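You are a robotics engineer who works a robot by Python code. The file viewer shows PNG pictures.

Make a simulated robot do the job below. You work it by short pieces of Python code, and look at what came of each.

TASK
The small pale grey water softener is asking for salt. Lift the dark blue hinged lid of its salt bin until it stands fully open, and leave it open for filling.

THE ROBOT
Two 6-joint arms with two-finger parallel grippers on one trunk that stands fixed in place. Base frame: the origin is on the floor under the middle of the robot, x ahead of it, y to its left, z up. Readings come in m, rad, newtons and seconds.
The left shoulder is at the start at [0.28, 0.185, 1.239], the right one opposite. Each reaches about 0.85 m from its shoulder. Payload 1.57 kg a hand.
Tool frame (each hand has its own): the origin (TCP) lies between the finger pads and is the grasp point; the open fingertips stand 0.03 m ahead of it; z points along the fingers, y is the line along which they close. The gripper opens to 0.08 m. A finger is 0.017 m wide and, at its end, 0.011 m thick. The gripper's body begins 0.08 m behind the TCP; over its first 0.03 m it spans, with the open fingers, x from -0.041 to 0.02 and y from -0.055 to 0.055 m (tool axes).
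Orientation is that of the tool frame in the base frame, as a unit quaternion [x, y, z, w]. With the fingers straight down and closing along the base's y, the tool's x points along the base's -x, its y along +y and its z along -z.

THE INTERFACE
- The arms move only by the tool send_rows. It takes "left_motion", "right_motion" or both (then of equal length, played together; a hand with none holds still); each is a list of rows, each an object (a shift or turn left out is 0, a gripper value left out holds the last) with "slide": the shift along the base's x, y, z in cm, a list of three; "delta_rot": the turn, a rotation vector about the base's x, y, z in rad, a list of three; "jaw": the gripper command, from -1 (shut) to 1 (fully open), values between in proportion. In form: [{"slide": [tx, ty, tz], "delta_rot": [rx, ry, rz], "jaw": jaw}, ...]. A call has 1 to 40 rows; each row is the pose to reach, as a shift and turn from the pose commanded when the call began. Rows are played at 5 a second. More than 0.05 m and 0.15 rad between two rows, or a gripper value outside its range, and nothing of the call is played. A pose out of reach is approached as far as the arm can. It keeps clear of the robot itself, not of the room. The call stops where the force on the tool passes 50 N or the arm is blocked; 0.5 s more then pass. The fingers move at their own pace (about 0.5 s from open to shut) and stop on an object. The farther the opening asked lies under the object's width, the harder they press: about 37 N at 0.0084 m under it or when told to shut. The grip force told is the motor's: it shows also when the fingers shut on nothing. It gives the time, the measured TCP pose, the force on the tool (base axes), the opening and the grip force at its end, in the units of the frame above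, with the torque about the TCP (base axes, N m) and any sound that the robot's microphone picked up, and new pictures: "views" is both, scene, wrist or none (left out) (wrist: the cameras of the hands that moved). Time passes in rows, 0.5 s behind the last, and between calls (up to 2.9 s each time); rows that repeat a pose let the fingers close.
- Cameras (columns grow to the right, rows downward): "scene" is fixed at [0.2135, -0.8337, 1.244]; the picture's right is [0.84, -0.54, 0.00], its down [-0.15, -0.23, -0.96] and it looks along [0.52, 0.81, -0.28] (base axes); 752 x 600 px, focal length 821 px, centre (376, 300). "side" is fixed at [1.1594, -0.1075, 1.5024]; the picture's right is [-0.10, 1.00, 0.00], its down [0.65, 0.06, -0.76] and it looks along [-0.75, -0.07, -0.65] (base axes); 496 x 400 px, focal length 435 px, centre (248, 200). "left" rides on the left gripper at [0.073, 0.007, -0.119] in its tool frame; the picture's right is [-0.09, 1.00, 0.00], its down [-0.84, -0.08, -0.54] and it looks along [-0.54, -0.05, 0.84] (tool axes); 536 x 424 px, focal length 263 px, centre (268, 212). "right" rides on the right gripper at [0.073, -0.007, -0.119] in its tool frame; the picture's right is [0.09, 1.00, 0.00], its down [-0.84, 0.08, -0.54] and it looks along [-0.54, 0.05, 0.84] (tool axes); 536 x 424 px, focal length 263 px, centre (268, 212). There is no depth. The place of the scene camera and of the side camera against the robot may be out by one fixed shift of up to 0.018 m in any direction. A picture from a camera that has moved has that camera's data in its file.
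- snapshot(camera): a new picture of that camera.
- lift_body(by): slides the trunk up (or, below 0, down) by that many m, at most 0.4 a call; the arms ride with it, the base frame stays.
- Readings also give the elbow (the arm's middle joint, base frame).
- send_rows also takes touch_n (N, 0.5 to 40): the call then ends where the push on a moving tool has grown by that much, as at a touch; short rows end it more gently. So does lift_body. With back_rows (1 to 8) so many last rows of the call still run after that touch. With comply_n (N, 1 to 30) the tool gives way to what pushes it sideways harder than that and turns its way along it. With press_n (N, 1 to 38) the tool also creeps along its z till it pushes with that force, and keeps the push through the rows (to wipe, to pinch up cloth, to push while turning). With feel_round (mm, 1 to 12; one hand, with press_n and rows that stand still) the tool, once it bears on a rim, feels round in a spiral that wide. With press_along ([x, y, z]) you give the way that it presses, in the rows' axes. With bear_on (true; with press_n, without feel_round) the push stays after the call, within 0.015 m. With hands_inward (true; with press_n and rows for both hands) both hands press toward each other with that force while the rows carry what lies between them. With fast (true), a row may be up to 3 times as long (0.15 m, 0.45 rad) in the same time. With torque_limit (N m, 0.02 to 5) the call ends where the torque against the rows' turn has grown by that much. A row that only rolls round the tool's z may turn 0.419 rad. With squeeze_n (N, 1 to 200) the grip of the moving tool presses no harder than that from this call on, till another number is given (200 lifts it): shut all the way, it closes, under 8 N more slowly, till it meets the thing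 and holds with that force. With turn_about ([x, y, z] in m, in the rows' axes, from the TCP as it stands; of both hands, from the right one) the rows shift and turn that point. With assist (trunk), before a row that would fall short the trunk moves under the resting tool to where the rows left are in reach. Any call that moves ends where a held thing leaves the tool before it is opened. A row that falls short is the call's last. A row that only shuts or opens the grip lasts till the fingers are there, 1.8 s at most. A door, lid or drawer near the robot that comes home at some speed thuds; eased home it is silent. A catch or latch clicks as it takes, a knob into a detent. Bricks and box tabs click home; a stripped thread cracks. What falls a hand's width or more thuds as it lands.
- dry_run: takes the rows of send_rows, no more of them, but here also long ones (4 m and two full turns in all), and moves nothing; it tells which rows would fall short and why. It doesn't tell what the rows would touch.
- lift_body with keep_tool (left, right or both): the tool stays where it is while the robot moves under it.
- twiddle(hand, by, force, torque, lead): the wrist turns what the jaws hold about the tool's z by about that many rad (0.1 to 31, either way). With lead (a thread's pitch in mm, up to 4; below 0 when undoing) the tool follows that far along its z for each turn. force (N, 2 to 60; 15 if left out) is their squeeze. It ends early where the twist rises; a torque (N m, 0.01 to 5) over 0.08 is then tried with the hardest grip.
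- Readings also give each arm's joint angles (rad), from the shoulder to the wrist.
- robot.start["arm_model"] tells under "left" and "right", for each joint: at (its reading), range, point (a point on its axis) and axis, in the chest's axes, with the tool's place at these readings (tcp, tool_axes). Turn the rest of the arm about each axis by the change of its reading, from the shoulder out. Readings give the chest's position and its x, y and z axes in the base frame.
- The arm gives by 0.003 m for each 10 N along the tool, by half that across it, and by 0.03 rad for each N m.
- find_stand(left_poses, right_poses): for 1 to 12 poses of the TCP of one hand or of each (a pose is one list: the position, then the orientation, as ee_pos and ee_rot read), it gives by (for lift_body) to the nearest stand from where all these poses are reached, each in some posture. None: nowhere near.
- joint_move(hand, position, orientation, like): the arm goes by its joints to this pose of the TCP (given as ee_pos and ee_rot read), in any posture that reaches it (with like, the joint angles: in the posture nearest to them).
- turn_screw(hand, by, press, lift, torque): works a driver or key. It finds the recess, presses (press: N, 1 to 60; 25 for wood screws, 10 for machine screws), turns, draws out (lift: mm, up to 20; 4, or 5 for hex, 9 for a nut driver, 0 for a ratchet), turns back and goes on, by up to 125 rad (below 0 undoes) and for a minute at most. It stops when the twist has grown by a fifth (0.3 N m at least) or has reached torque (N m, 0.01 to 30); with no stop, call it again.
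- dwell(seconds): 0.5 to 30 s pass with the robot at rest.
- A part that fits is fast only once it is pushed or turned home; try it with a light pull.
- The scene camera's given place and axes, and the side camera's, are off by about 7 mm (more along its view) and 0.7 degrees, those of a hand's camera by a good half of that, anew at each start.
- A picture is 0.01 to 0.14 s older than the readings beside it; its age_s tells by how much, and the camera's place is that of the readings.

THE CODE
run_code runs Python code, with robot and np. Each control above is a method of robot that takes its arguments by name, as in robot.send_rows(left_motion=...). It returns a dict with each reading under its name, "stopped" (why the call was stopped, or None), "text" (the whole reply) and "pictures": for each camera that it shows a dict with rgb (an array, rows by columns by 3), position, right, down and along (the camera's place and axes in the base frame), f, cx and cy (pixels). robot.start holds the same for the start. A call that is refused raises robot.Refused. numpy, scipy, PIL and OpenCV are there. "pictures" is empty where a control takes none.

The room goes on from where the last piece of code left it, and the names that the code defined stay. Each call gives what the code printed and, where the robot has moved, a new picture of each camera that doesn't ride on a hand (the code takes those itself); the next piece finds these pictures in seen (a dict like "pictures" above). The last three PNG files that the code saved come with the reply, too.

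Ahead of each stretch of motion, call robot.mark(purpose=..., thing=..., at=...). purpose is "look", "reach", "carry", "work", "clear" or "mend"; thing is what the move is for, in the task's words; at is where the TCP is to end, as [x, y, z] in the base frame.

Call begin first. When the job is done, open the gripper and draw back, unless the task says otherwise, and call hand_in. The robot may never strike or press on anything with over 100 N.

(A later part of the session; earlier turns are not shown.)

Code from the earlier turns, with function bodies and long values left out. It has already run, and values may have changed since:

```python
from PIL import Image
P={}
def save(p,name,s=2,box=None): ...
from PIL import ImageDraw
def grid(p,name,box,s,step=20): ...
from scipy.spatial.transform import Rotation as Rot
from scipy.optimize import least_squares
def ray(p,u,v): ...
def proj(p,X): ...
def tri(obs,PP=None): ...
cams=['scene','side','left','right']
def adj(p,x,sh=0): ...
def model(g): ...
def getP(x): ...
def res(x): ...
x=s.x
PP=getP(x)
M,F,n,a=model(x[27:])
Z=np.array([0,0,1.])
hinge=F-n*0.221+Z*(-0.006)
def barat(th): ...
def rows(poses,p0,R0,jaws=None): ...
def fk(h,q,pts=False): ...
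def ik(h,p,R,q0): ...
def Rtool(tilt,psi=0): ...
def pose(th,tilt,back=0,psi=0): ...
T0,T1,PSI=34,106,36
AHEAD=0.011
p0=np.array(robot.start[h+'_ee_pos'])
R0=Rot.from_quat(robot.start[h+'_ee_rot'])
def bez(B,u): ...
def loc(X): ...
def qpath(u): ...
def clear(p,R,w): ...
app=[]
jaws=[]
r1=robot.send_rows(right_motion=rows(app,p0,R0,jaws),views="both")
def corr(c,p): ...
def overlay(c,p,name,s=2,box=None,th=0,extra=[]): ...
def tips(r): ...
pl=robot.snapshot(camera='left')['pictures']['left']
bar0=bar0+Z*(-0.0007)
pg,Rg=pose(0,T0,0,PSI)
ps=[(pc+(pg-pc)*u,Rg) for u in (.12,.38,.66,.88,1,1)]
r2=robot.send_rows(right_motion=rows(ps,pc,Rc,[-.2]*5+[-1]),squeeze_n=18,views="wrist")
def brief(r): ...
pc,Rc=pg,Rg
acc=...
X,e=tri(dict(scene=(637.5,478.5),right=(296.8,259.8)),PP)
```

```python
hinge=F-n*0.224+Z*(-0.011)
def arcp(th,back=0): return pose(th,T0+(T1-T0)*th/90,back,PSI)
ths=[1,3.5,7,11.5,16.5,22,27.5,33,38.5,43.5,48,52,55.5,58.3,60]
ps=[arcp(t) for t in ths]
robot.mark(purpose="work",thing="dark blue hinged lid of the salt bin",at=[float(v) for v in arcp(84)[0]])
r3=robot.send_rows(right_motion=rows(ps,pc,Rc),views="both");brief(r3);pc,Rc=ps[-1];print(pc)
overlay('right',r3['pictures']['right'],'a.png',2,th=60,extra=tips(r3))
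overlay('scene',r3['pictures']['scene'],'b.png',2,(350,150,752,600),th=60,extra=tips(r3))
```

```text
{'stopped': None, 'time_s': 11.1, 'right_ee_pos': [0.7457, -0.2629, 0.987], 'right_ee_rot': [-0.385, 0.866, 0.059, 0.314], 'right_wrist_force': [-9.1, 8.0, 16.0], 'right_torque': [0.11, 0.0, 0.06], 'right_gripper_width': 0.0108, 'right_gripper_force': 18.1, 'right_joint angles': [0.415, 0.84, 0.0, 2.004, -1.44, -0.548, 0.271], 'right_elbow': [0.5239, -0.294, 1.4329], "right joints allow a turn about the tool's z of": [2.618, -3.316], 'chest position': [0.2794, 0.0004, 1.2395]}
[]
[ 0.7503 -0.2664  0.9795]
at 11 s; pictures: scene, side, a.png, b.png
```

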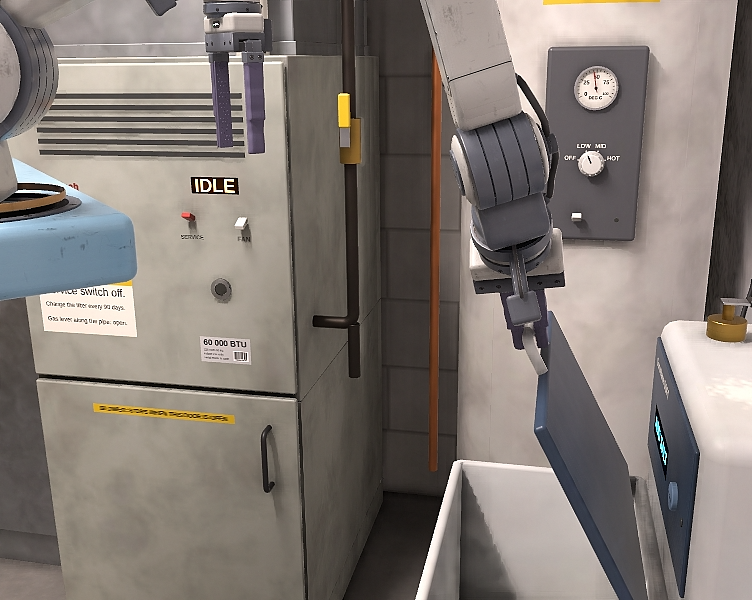

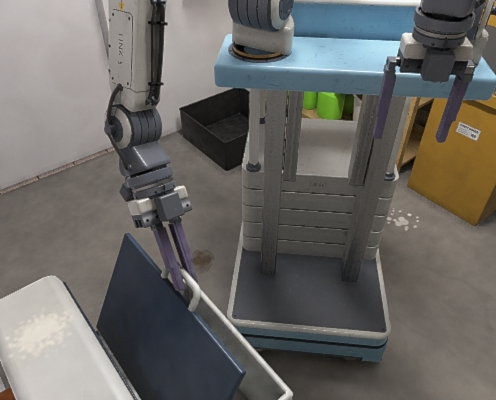

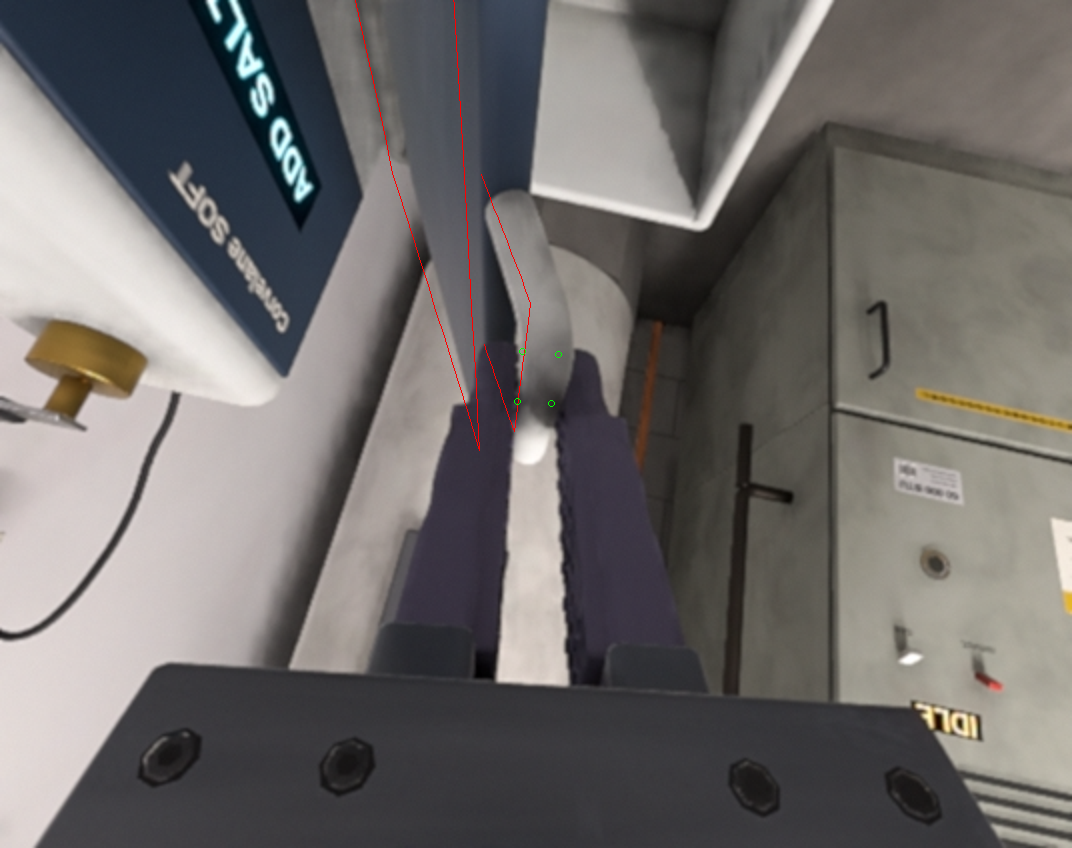

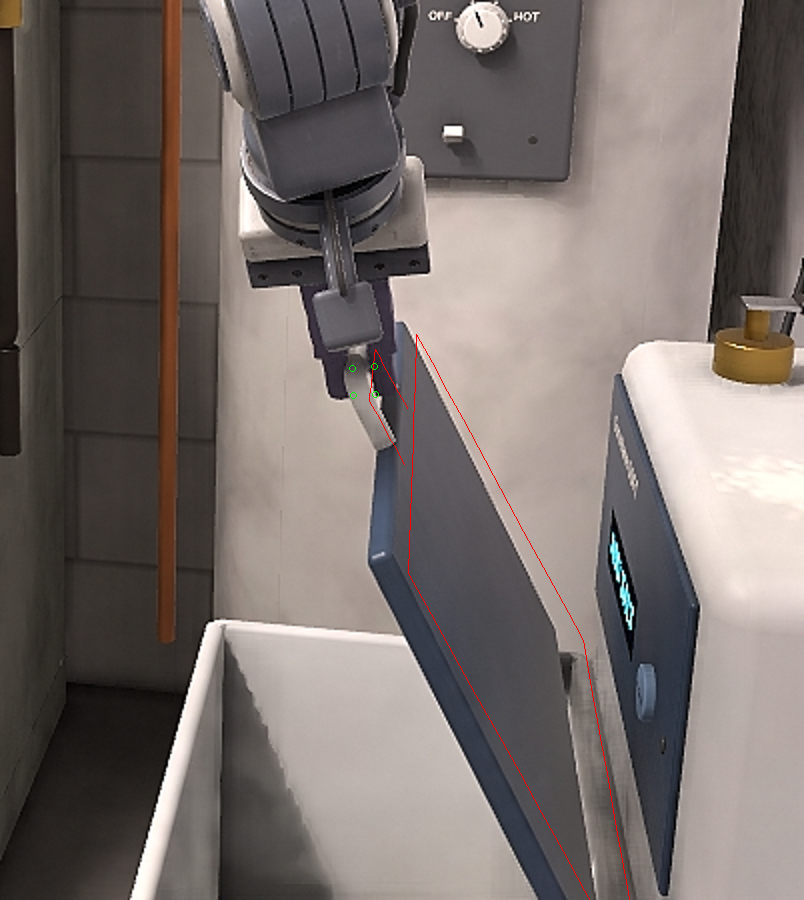

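```python
grid(seen['scene'],'a.png',(510,295,660,500),6,10)
grid(seen['side'],'b.png',(90,220,300,400),5,10)
pl=robot.snapshot(camera='left')['pictures']['left']
grid(pl,'c.png',(0,60,260,330),4,10)
S60=dict(seen)
```

```text
at 11 s; pictures: a.png, b.png, c.png
```

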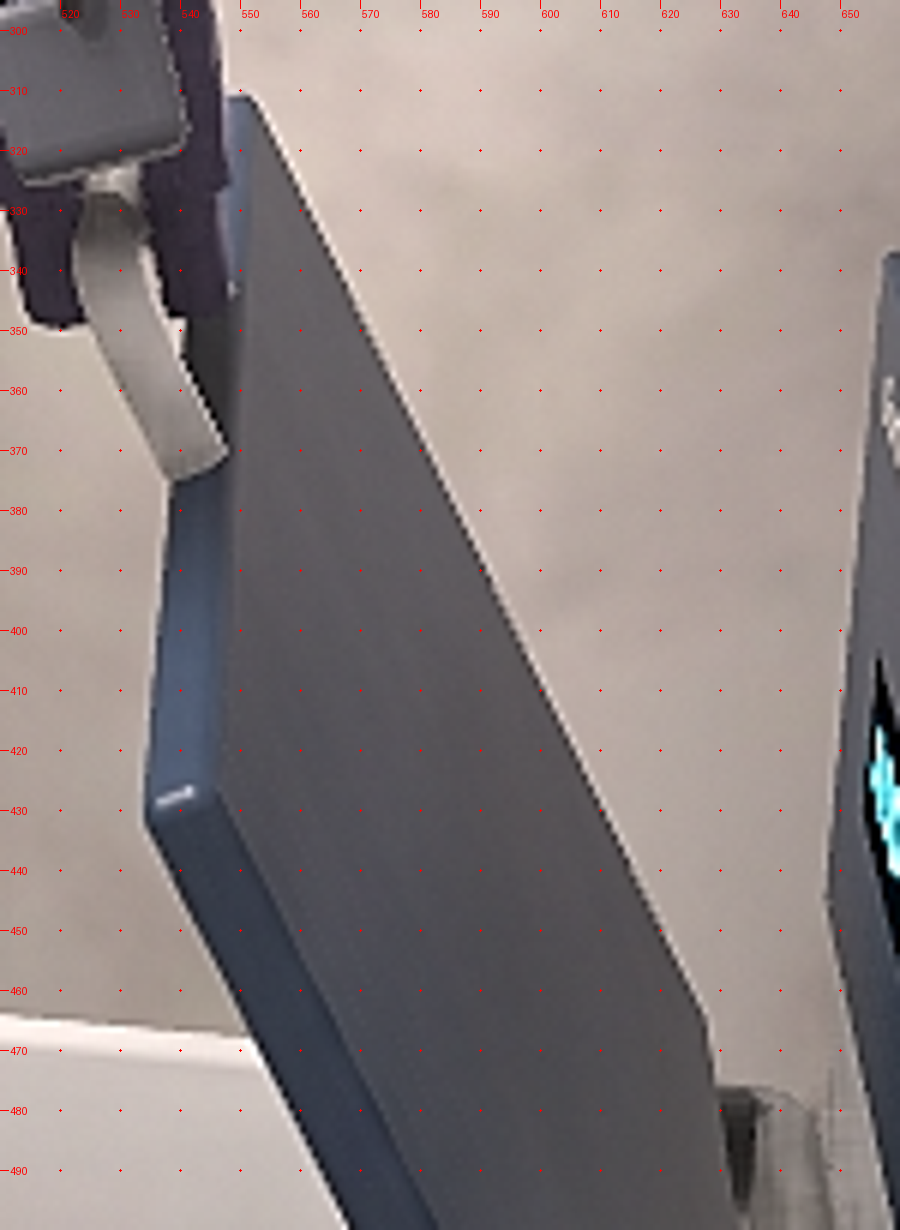

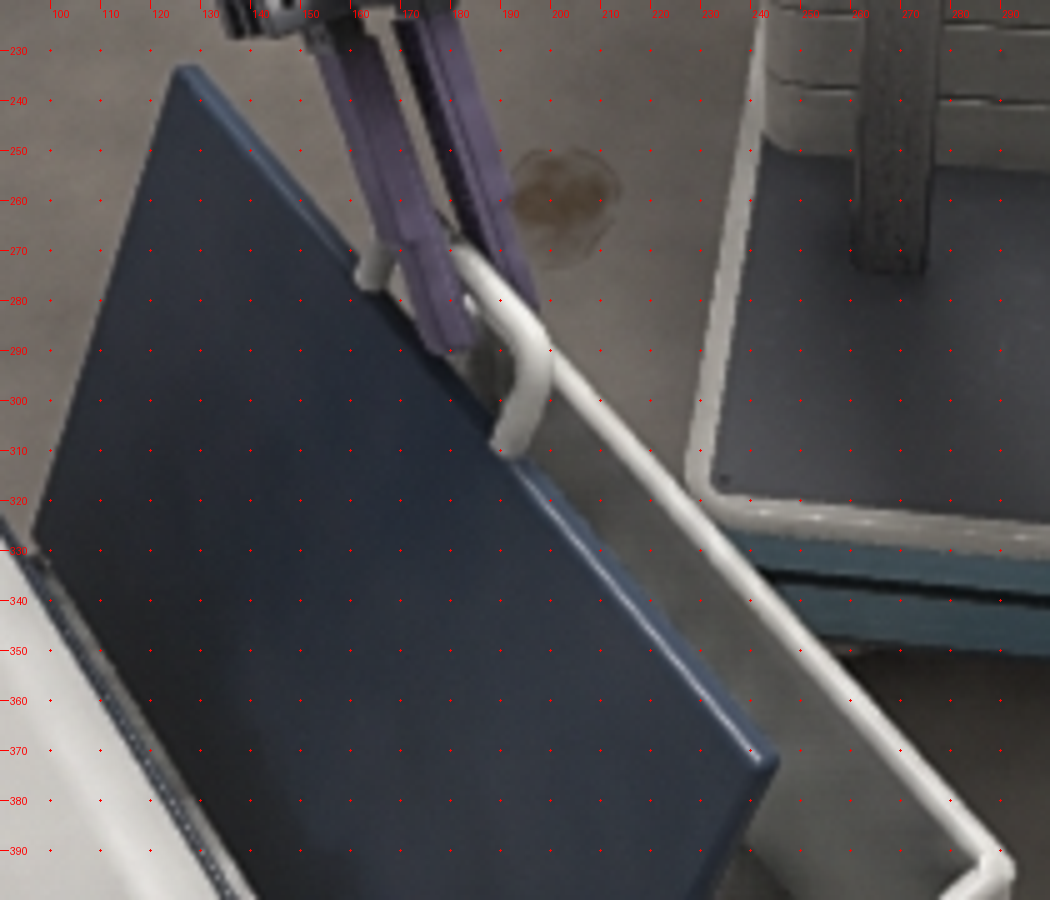

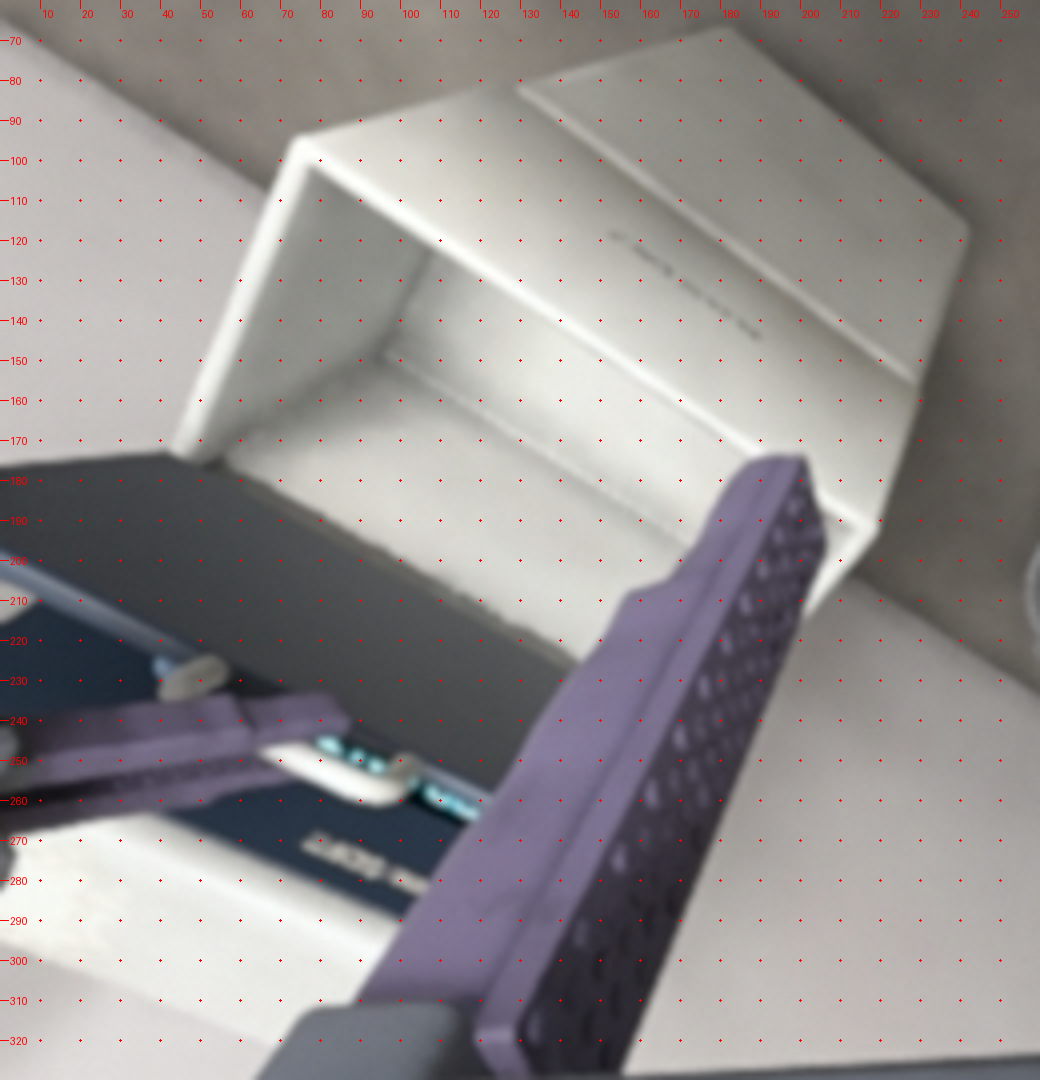

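```python
O60={'A':dict(scene=(546,425.5),side=(125.2,233)),'B':dict(scene=(551.7,310.3),side=(242,373)),'C':dict(scene=(628,465)),'D':dict(side=(96,328.5)),
'r1':dict(scene=(543,372.5),side=(164,276)),'r2':dict(side=(191.5,309))}
def rs(v,OO):
    H=F-n*v[0]+Z*v[1];Rl=Rot.from_rotvec(a*np.radians(v[2]))
    return np.concatenate([proj(PP[c],H+Rl.apply(M[k]-H))-uv for k,o in OO.items() for c,uv in o.items()])
s=least_squares(rs,[.221,0,60],args=(O60,),x_scale=[.01,.01,1]);print(s.x,s.fun)
hv=s.x
hinge=F-n*hv[0]+Z*hv[1]
pm=np.array(r3['right_ee_pos'])
print(loc(arcp(hv[2])[0]),loc(pm),loc(pc))
print((Rot.from_quat(r3['right_ee_rot'])*Rc.inv()).as_rotvec())
def rt(r,th):
    f=np.array(r['right_wrist_force']);t=np.radians(th)
    return dict(radial=f@(n*np.cos(t)+Z*np.sin(t)),tang=f@(-n*np.sin(t)+Z*np.cos(t)),axial=f@a)
print(rt(r3,hv[2]))
```

```text
[ 0.2197  0.0054 62.2776] [-2.1366  0.5995 -0.6904 -0.4321 -0.3073 -0.5855 -1.603   0.021   0.0415
  0.3634 -0.5688 -1.9444  0.5025  0.2329 -0.9632  0.3069 -1.1107  0.2462]
[-0.0906 -0.0065  0.2362] [-0.0922 -0.0073  0.234 ] [-0.098  -0.0065  0.2264]
[ 0.006  -0.0065  0.0068]
{'radial': np.float64(19.78803343975968), 'tang': np.float64(-3.260172782717939), 'axial': np.float64(-0.7842231913032229)}
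at 11 s; pictures: none, as the robot has not moved
```

```python
hinge=F-n*0.2205+Z*0.0045
TH=61.8
barm=pm+Rc.apply([0,0,AHEAD]);barm=barm+a*0.0005
tilt60=T0+(T1-T0)*60/90
def arcp(th,back=0):
    R=Rtool(tilt60+(th-TH)*0.7,PSI)
    b=hinge+Rot.from_rotvec(a*np.radians(th-TH)).apply(barm-hinge)
    return b-R.apply([0,0,AHEAD+back]),R
print(robot.dry_run(right_motion=rows([arcp(t) for t in range(64,101,4)]+[arcp(96,.08)],pc,Rc))['text'])
ps=[arcp(t) for t in (63,66,69.5,73,76,78)]
r4=robot.send_rows(right_motion=rows(ps,pc,Rc),views="both");brief(r4);pc,Rc=ps[-1];print(pc,rt(r4,78))
overlay('right',r4['pictures']['right'],'a.png',2,th=78,extra=tips(r4))
overlay('scene',r4['pictures']['scene'],'b.png',2,(350,150,752,600),th=78,extra=tips(r4))
```

```text
right hand would fall short: row 10 (row 10: the arm is stretched; short by 0.004 m and 0.017 rad; another posture of the arm reaches the last pose; with assist the robot looks for a place from which the rows are in reach)
{'stopped': None, 'time_s': 13.0, 'right_ee_pos': [0.7944, -0.312, 1.012], 'right_ee_rot': [-0.357, 0.882, 0.144, 0.272], 'right_wrist_force': [-0.7, -1.8, -10.0], 'right_torque': [-0.06, 0.08, 0.03], 'right_gripper_width': 0.0108, 'right_gripper_force': 18.4, 'right_joint angles': [0.487, 0.925, 0.0, 1.583, -2.157, -0.759, 1.103], 'right_elbow': [0.5315, -0.3158, 1.407], "right joints allow a turn about the tool's z of": [1.92, -4.014], 'chest position': [0.28, 0.0006, 1.2374]}
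[]
[ 0.7944 -0.3109  1.0137] {'radial': np.float64(-9.943388042560292), 'tang': np.float64(-1.3173806721841288), 'axial': np.float64(-1.767354633237116)}
at 13 s; pictures: scene, side, a.png, b.png
```

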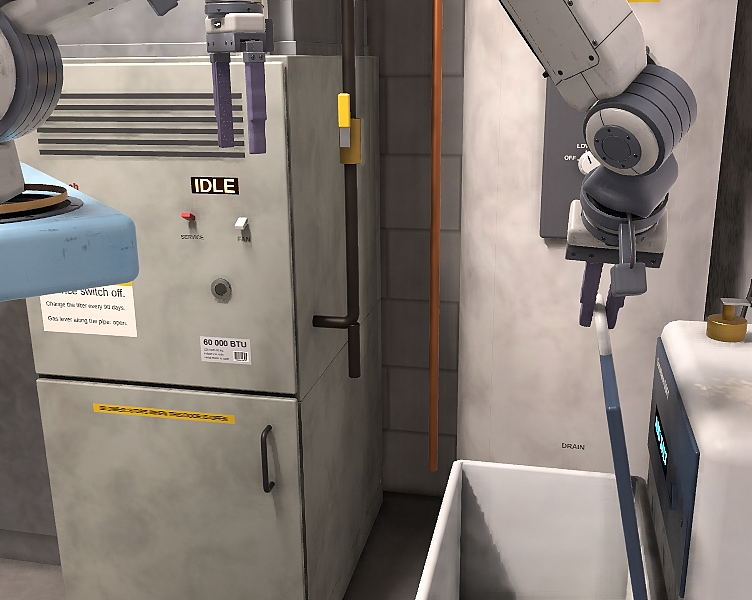

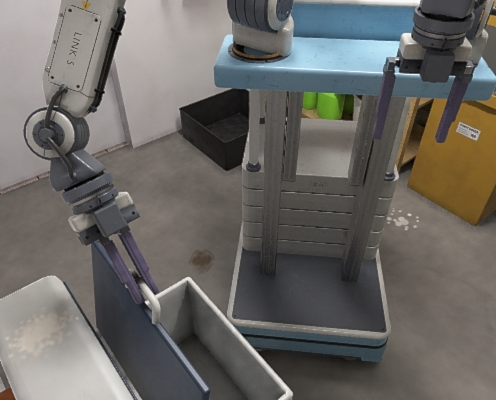

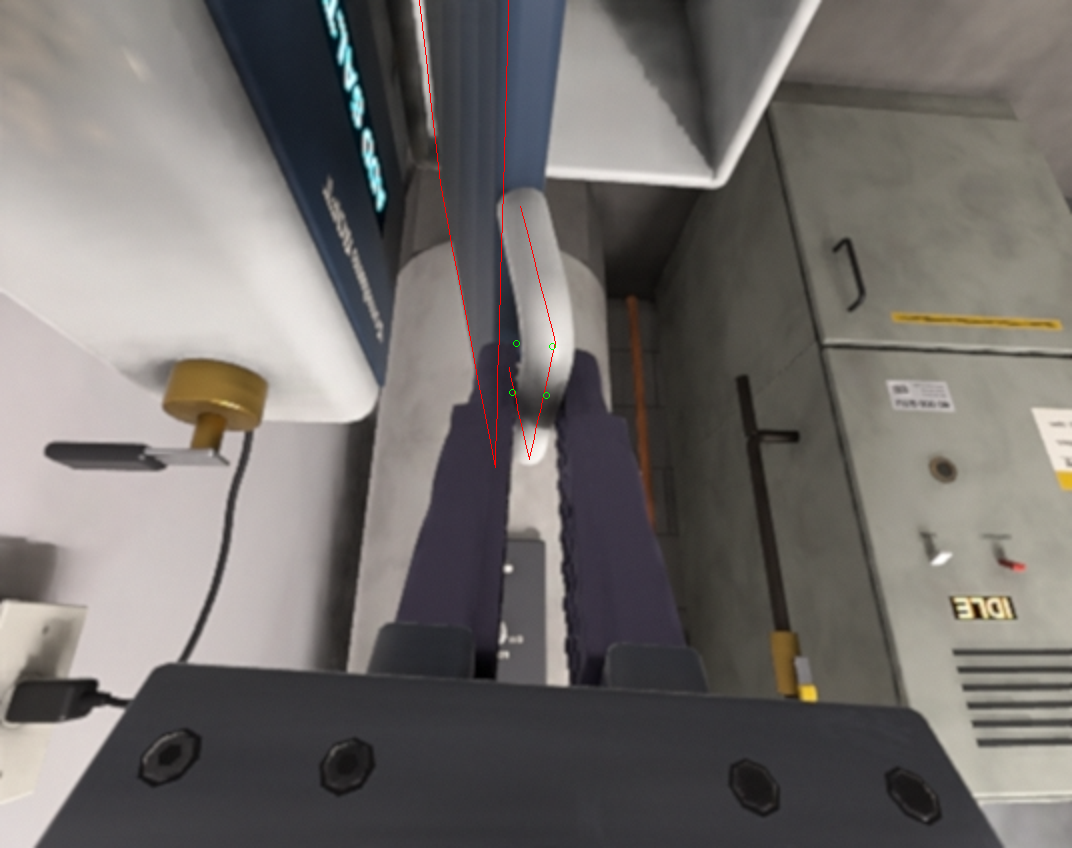

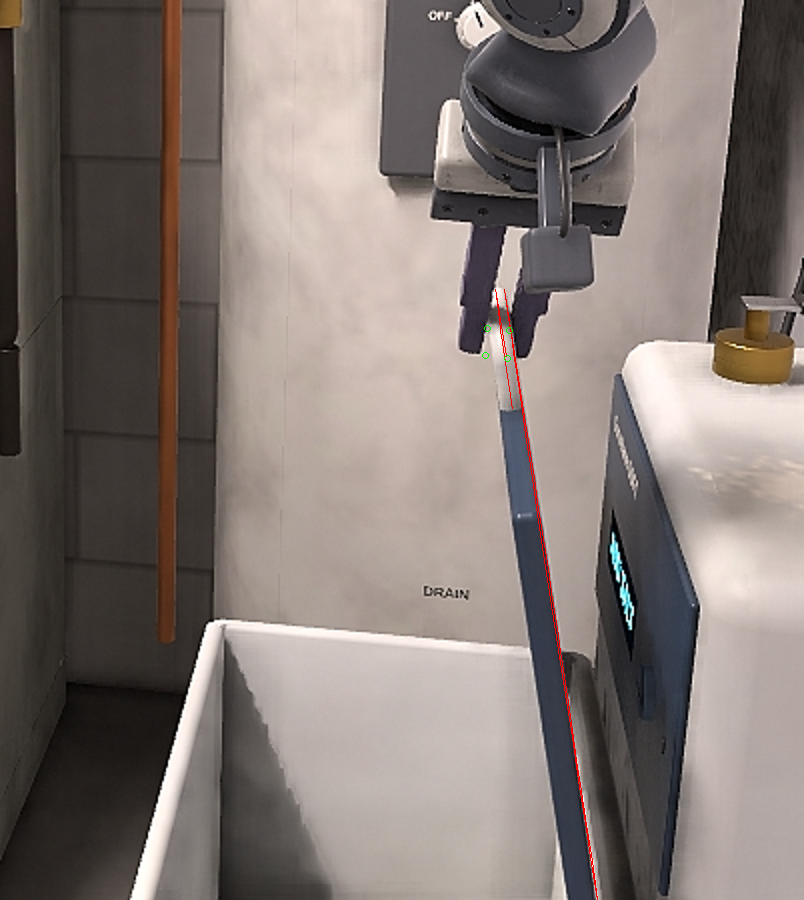

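```python
b78=np.array(r4['right_ee_pos'])+Rc.apply([0,0,AHEAD])-Z*0.0008+a*0.0003
tilt78=tilt60+(78-TH)*0.7
def arcp(th,back=0):
    R=Rtool(tilt78+(th-78)*0.6,PSI)
    b=hinge+Rot.from_rotvec(a*np.radians(th-78)).apply(b78-hinge)
    return b-R.apply([0,0,AHEAD+back]),R
ths=list(np.arange(79,97.1,1.0))
ps=[arcp(t) for t in ths]
robot.mark(purpose="work",thing="dark blue hinged lid of the salt bin",at=[float(v) for v in arcp(93)[0]])
r5=robot.send_rows(right_motion=rows(ps,pc,Rc),touch_n=5,views="both");brief(r5)
def ang(r):
    b=np.array(r['right_ee_pos'])+Rot.from_quat(r['right_ee_rot']).apply([0,0,AHEAD])-hinge;b0=b78-hinge
    return 78+np.degrees(np.arctan2(b[2],b@n)-np.arctan2(b0[2],b0@n))
th=ang(r5);print(th,rt(r5,th))
overlay('right',r5['pictures']['right'],'a.png',2,th=th,extra=tips(r5))
overlay('scene',r5['pictures']['scene'],'b.png',2,(350,150,752,600),th=th,extra=tips(r5))
```

```text
{'stopped': "stopped in row 8 (right hand): the force on the tool changed by as much as was asked; the commanded pose now lies on the row's line, as far along as the tool got", 'time_s': 15.1, 'right_ee_pos': [0.8147, -0.332, 1.0172], 'right_ee_rot': [-0.346, 0.884, 0.174, 0.262], 'right_wrist_force': [3.8, 0.6, -3.4], 'right_torque': [-0.09, -0.03, 0.03], 'right_gripper_width': 0.0108, 'right_gripper_force': 18.2, 'right_joint angles': [0.511, 1.011, 0.0, 1.365, -2.285, -0.902, 1.285], 'right_elbow': [0.5383, -0.3327, 1.3825], "right joints allow a turn about the tool's z of": [1.745, -4.189], 'chest position': [0.28, 0.0008, 1.2374]}
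["stopped in row 8 (right hand): the force on the tool changed by as much as was asked; the commanded pose now lies on the row's line, as far along as the tool got"]
84.47629557354608 {'radial': np.float64(-3.601859267595112), 'tang': np.float64(1.9233179153803497), 'axial': np.float64(3.1124681545063546)}
at 15 s; pictures: scene, side, a.png, b.png
```

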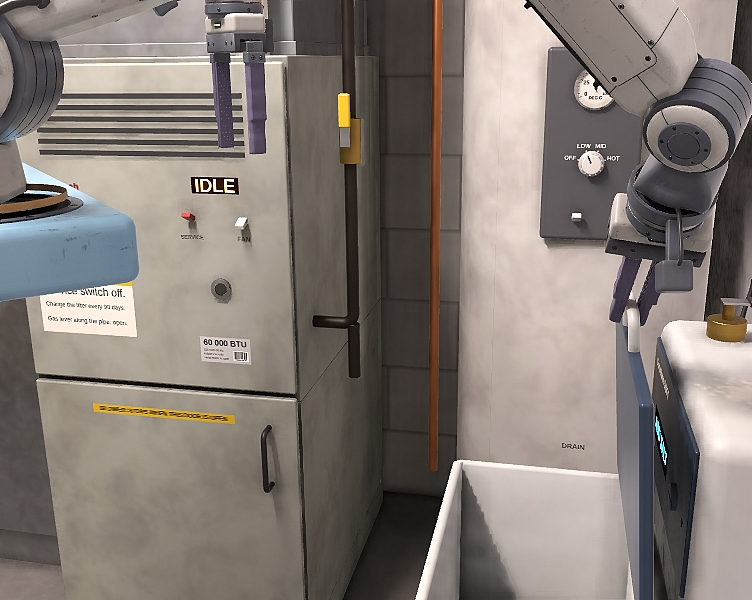

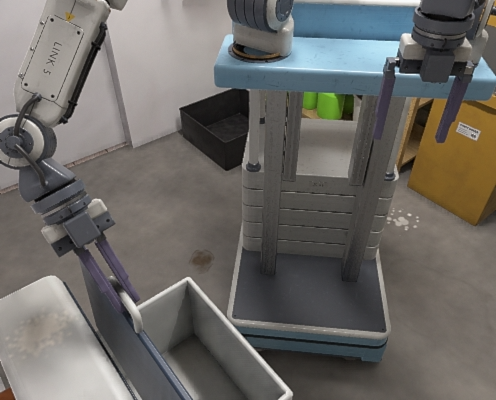

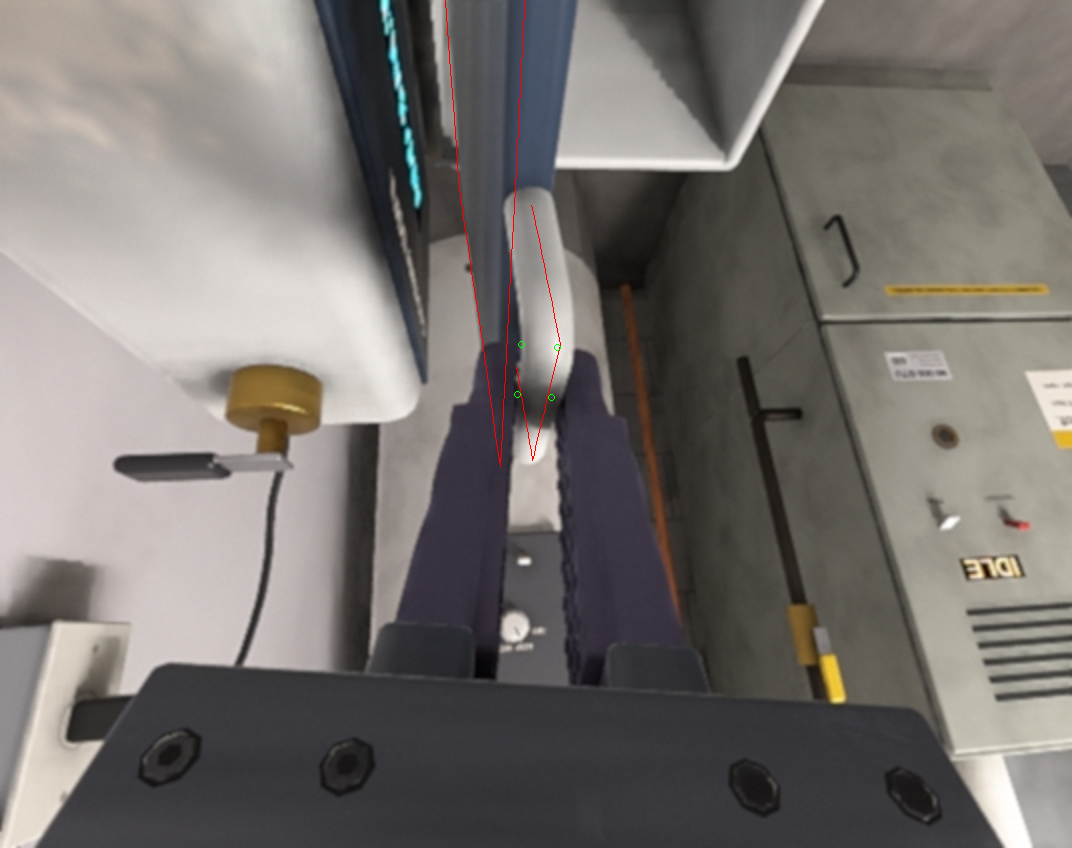

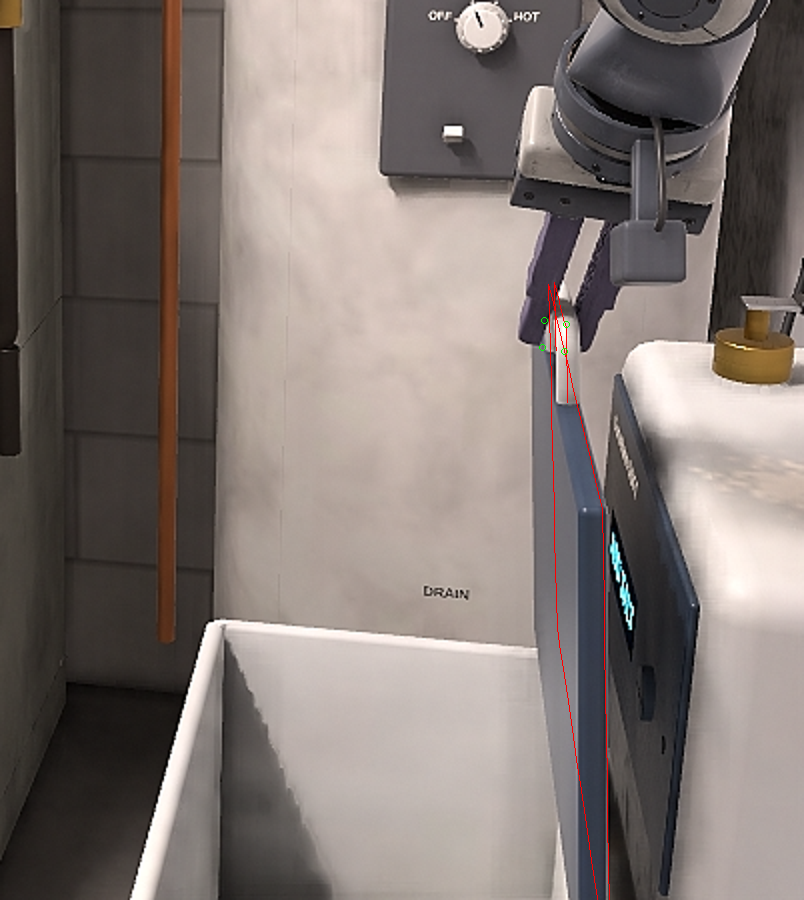

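```python
pc,Rc=arcp(th)
ths=list(np.arange(th+1,97.1,1.0))
ps=[(arcp(t)[0]-Z*0.0005,arcp(t)[1]) for t in ths]
r6=robot.send_rows(right_motion=rows(ps,pc,Rc),touch_n=8,views="both");brief(r6)
th=ang(r6);print(th,rt(r6,th))
overlay('right',r6['pictures']['right'],'a.png',2,th=th,extra=tips(r6))
overlay('scene',r6['pictures']['scene'],'b.png',2,(350,150,752,600),th=th,extra=tips(r6))
```

```text
{'stopped': "stopped in row 6 (right hand): the force on the tool changed by as much as was asked; the commanded pose now lies on the row's line, as far along as the tool got", 'time_s': 16.8, 'right_ee_pos': [0.8225, -0.341, 1.0185], 'right_ee_rot': [-0.339, 0.885, 0.196, 0.25], 'right_wrist_force': [1.0, 4.3, -1.2], 'right_torque': [0.06, 0.05, 0.05], 'right_gripper_width': 0.0108, 'right_gripper_force': 18.6, 'right_joint angles': [0.522, 1.066, 0.0, 1.237, -2.34, -0.997, 1.384], 'right_elbow': [0.5454, -0.3352, 1.3675], "right joints allow a turn about the tool's z of": [1.571, -4.363], 'chest position': [0.2798, 0.001, 1.2374]}
["stopped in row 6 (right hand): the force on the tool changed by as much as was asked; the commanded pose now lies on the row's line, as far along as the tool got"]
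87.07821681776166 {'radial': np.float64(-1.0793966511407607), 'tang': np.float64(-2.3935687003570756), 'axial': np.float64(3.7464291994080243)}
at 17 s; pictures: scene, side, a.png, b.png
```

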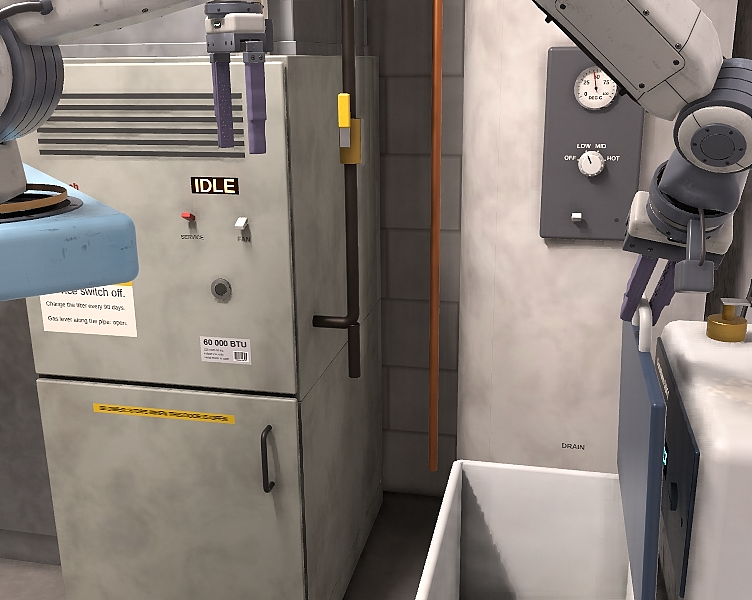

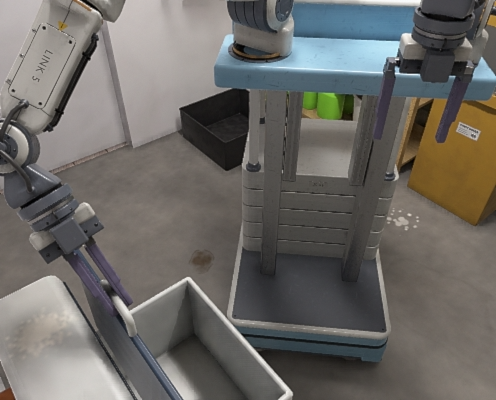

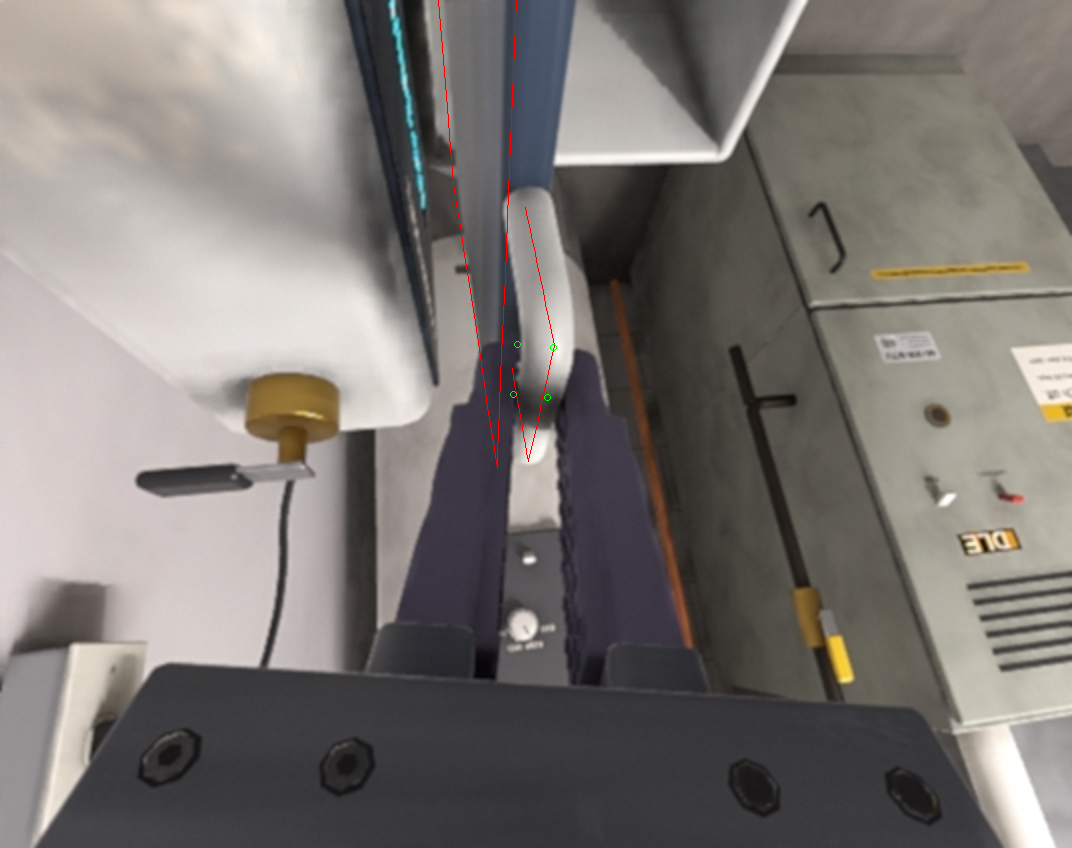

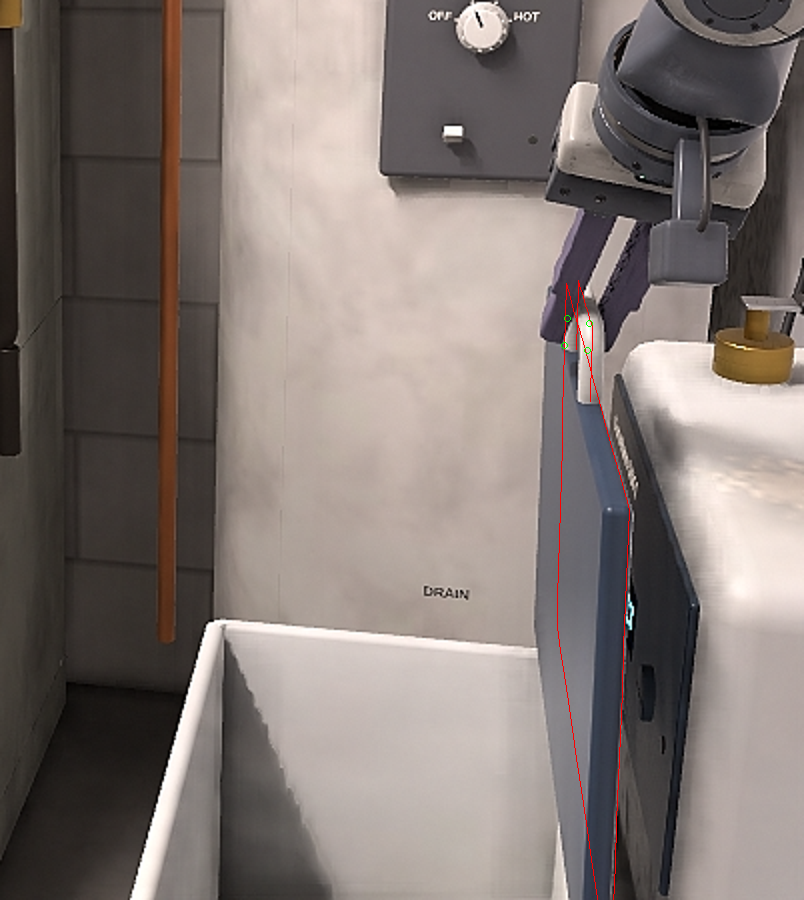

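```python
for r in (r4,r5,r6):
    R=Rot.from_quat(r['right_ee_rot']);t=ang(r);e=(R*arcp(t)[1].inv()).as_rotvec()
    print(t,'orientation as of',t+np.degrees(e@a)/0.6,e,loc(np.array(r['right_ee_pos'])),loc(arcp(t)[0]),'torque',np.array(r['right_torque'])@a)
    print('  fk',loc(fk('right',np.array(r['right_joint angles']))[0]))
fs=[]
for i in range(8):
    sn=robot.snapshot(camera='scene');
    if 'right_wrist_force' in sn: fs.append(sn['right_wrist_force'])
print(sn['text'],fs)
grid(sn['pictures']['scene'],'a.png',(590,280,720,480),6,10)
```

```text
78.0326194323185 orientation as of 78.14656700309294 [-0.0028  0.0045  0.0039] [-0.1614 -0.0075  0.259 ] [-0.1615 -0.0072  0.2582] torque 0.01408968815600893
  fk [-0.1614 -0.0082  0.2591]
84.47629557354608 orientation as of 84.52804233832413 [ 0.0008 -0.      0.0024] [-0.1899 -0.0073  0.2642] [-0.19   -0.0072  0.2633] torque -0.08487527847034625
  fk [-0.1912 -0.0079  0.264 ]
87.07821681776166 orientation as of 89.48133970743355 [0.0156 0.02   0.0051] [-0.2018 -0.0081  0.2655] [-0.2016 -0.0072  0.2644] torque 0.07778548112110276
  fk [-0.2033 -0.0083  0.2659]
taken []
at 17 s; pictures: a.png
```

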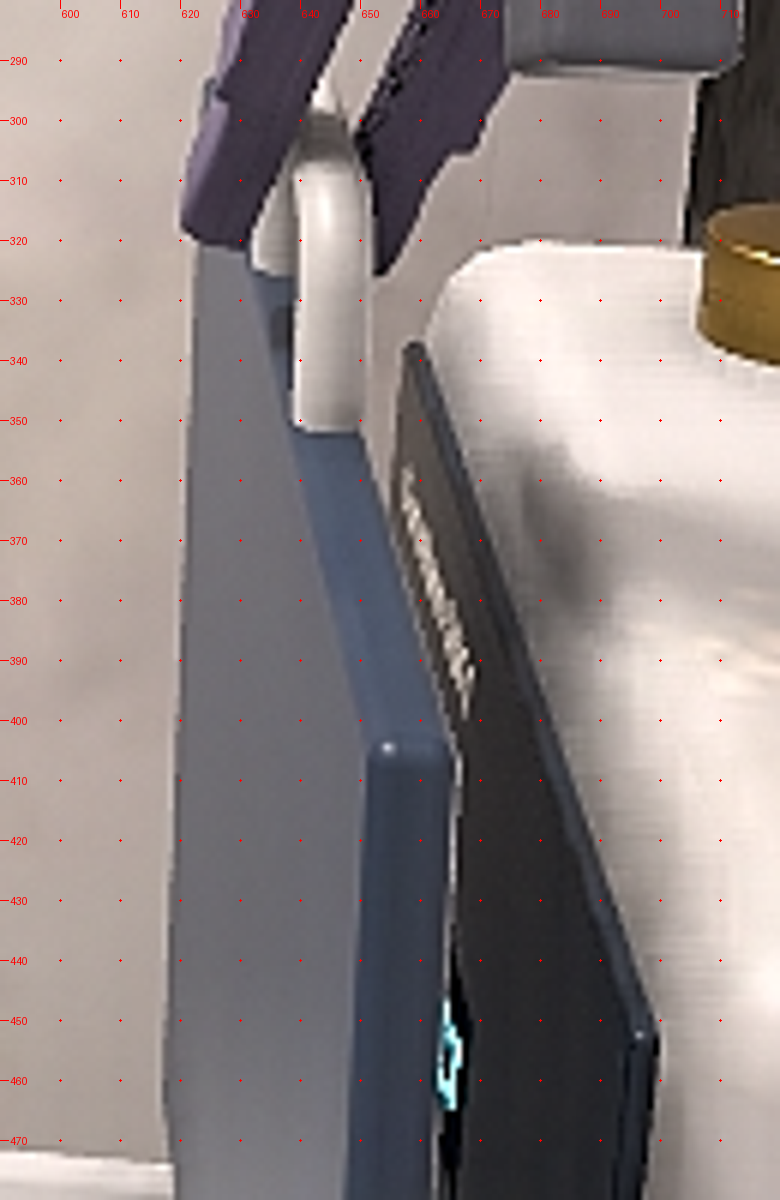

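```python
pc=np.array(r6['right_ee_pos']);Rc=Rot.from_quat(r6['right_ee_rot'])
zt=Rc.apply([0,0,1])
B=[pc,pc-0.055*zt,pc-0.08*zt+n*0.025+Z*0.01,pc-0.10*zt+n*0.075+Z*0.035-a*0.02]
ret=[(bez(B,t*t*(3-2*t)),Rc) for t in np.linspace(0,1,10)[1:]]
print(robot.dry_run(right_motion=rows(ret,pc,Rc))['text'],[loc(p) for p,R in ret])
robot.mark(purpose="clear",thing="dark blue hinged lid of the salt bin",at=[float(v) for v in B[-1]])
r7=robot.send_rows(right_motion=[{'jaw':0.0}],views="both");brief(r7)
overlay('right',r7['pictures']['right'],'a.png',2,th=th,extra=tips(r7))
grid(r7['pictures']['scene'],'b.png',(590,280,720,480),6,10)
```

```text
every row is in reach [array([-0.2025, -0.0114,  0.2699]), array([-0.2034, -0.0196,  0.2815]), array([-0.2022, -0.0302,  0.2972]), array([-0.1968, -0.0417,  0.3149]), array([-0.1866, -0.0534,  0.3329]), array([-0.1728, -0.0648,  0.3502]), array([-0.158 , -0.0754,  0.3652]), array([-0.1462, -0.0834,  0.3761]), array([-0.1414, -0.0866,  0.3803])]
{'stopped': None, 'time_s': 18.3, 'right_ee_pos': [0.8227, -0.3413, 1.0183], 'right_ee_rot': [-0.338, 0.886, 0.196, 0.25], 'right_wrist_force': [1.2, 0.4, -0.3], 'right_mean force': [0.35, 0.33, -0.23], 'right_torque': [0.02, -0.02, -0.03], 'right_gripper_width': 0.0399, 'right_gripper_force': 0.0, 'right_joint angles': [0.522, 1.068, 0.0, 1.234, -2.342, -0.998, 1.386], 'right_elbow': [0.5427, -0.3363, 1.3638], "right joints allow a turn about the tool's z of": [1.571, -4.363], 'chest position': [0.2797, 0.0008, 1.2375]}
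[]
at 18 s; pictures: scene, side, a.png, b.png
```

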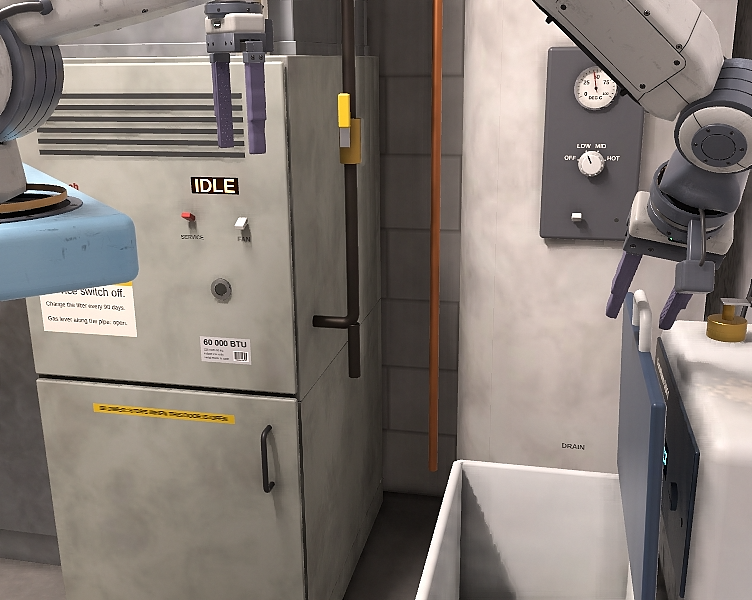

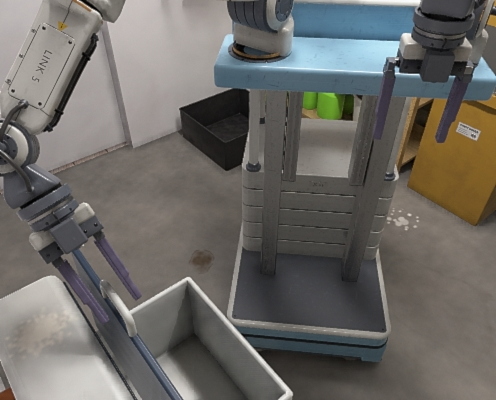

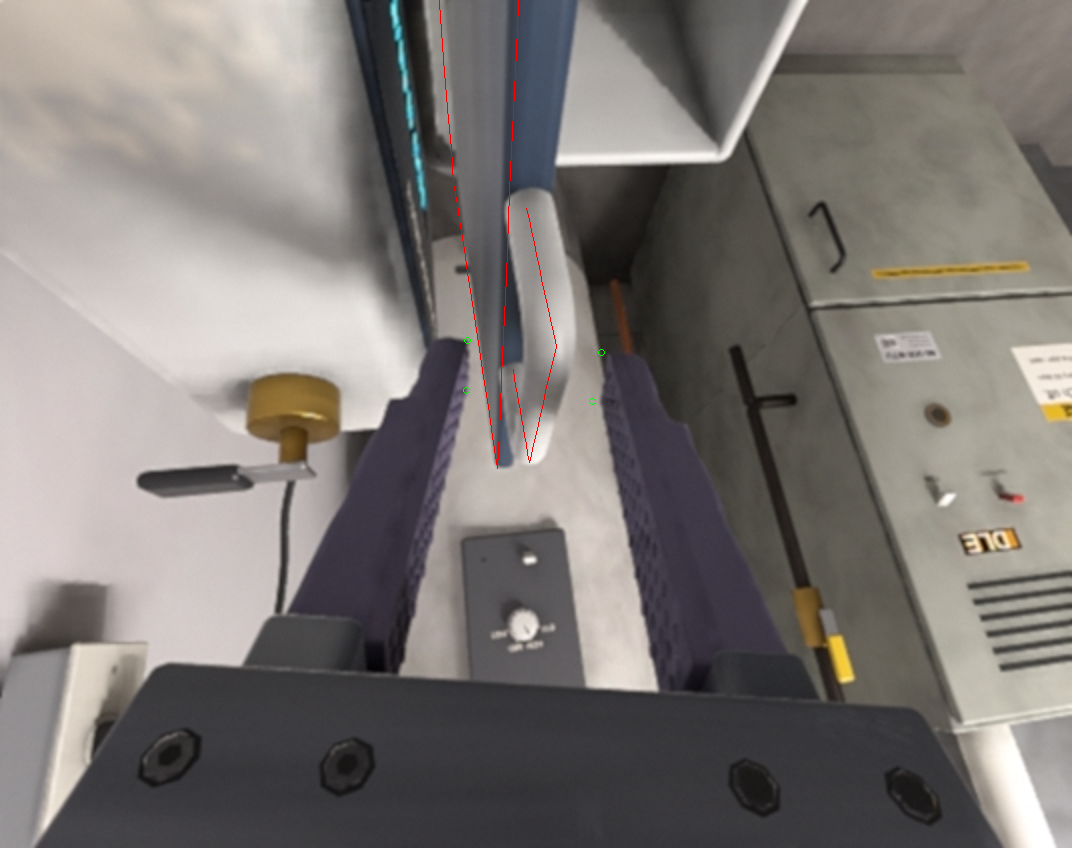

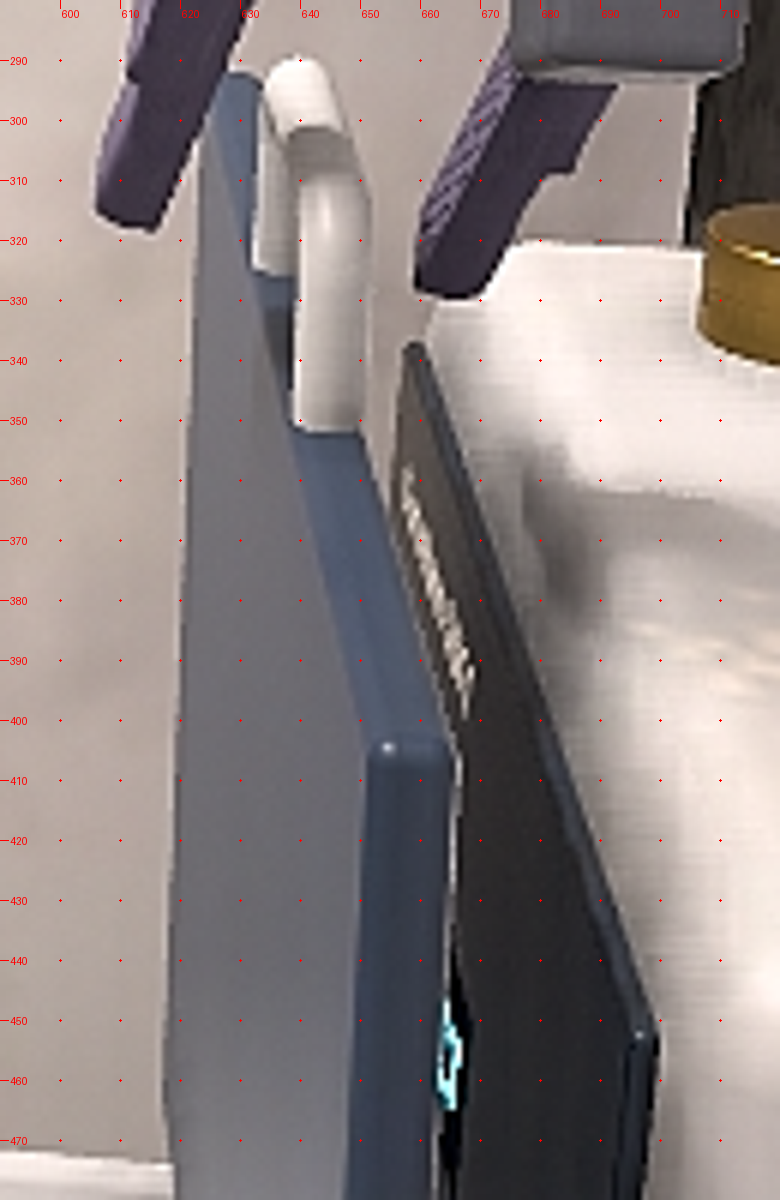

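```python
r8=robot.send_rows(right_motion=rows(ret,pc,Rc,[0,0,.3,.7,1,1,1,1,1]),views="both");brief(r8)
overlay('right',r8['pictures']['right'],'a.png',2,th=th)
grid(robot.snapshot(camera='scene')['pictures']['scene'],'b.png',(590,280,720,480),6,10)
```

```text
{'stopped': None, 'time_s': 20.6, 'right_ee_pos': [0.7239, -0.3539, 1.1321], 'right_ee_rot': [-0.336, 0.887, 0.197, 0.25], 'right_wrist_force': [0.4, -0.4, 0.5], 'right_torque': [0.01, 0.0, 0.02], 'right_gripper_width': 0.0801, 'right_gripper_force': 0.1, 'right_joint angles': [0.651, 0.656, 0.0, 1.639, -2.389, -1.072, 1.316], 'right_elbow': [0.4629, -0.3221, 1.4797], "right joints allow a turn about the tool's z of": [1.571, -4.189], 'chest position': [0.2797, 0.0009, 1.2375]}
[]
at 21 s; pictures: scene, side, a.png, b.png
```

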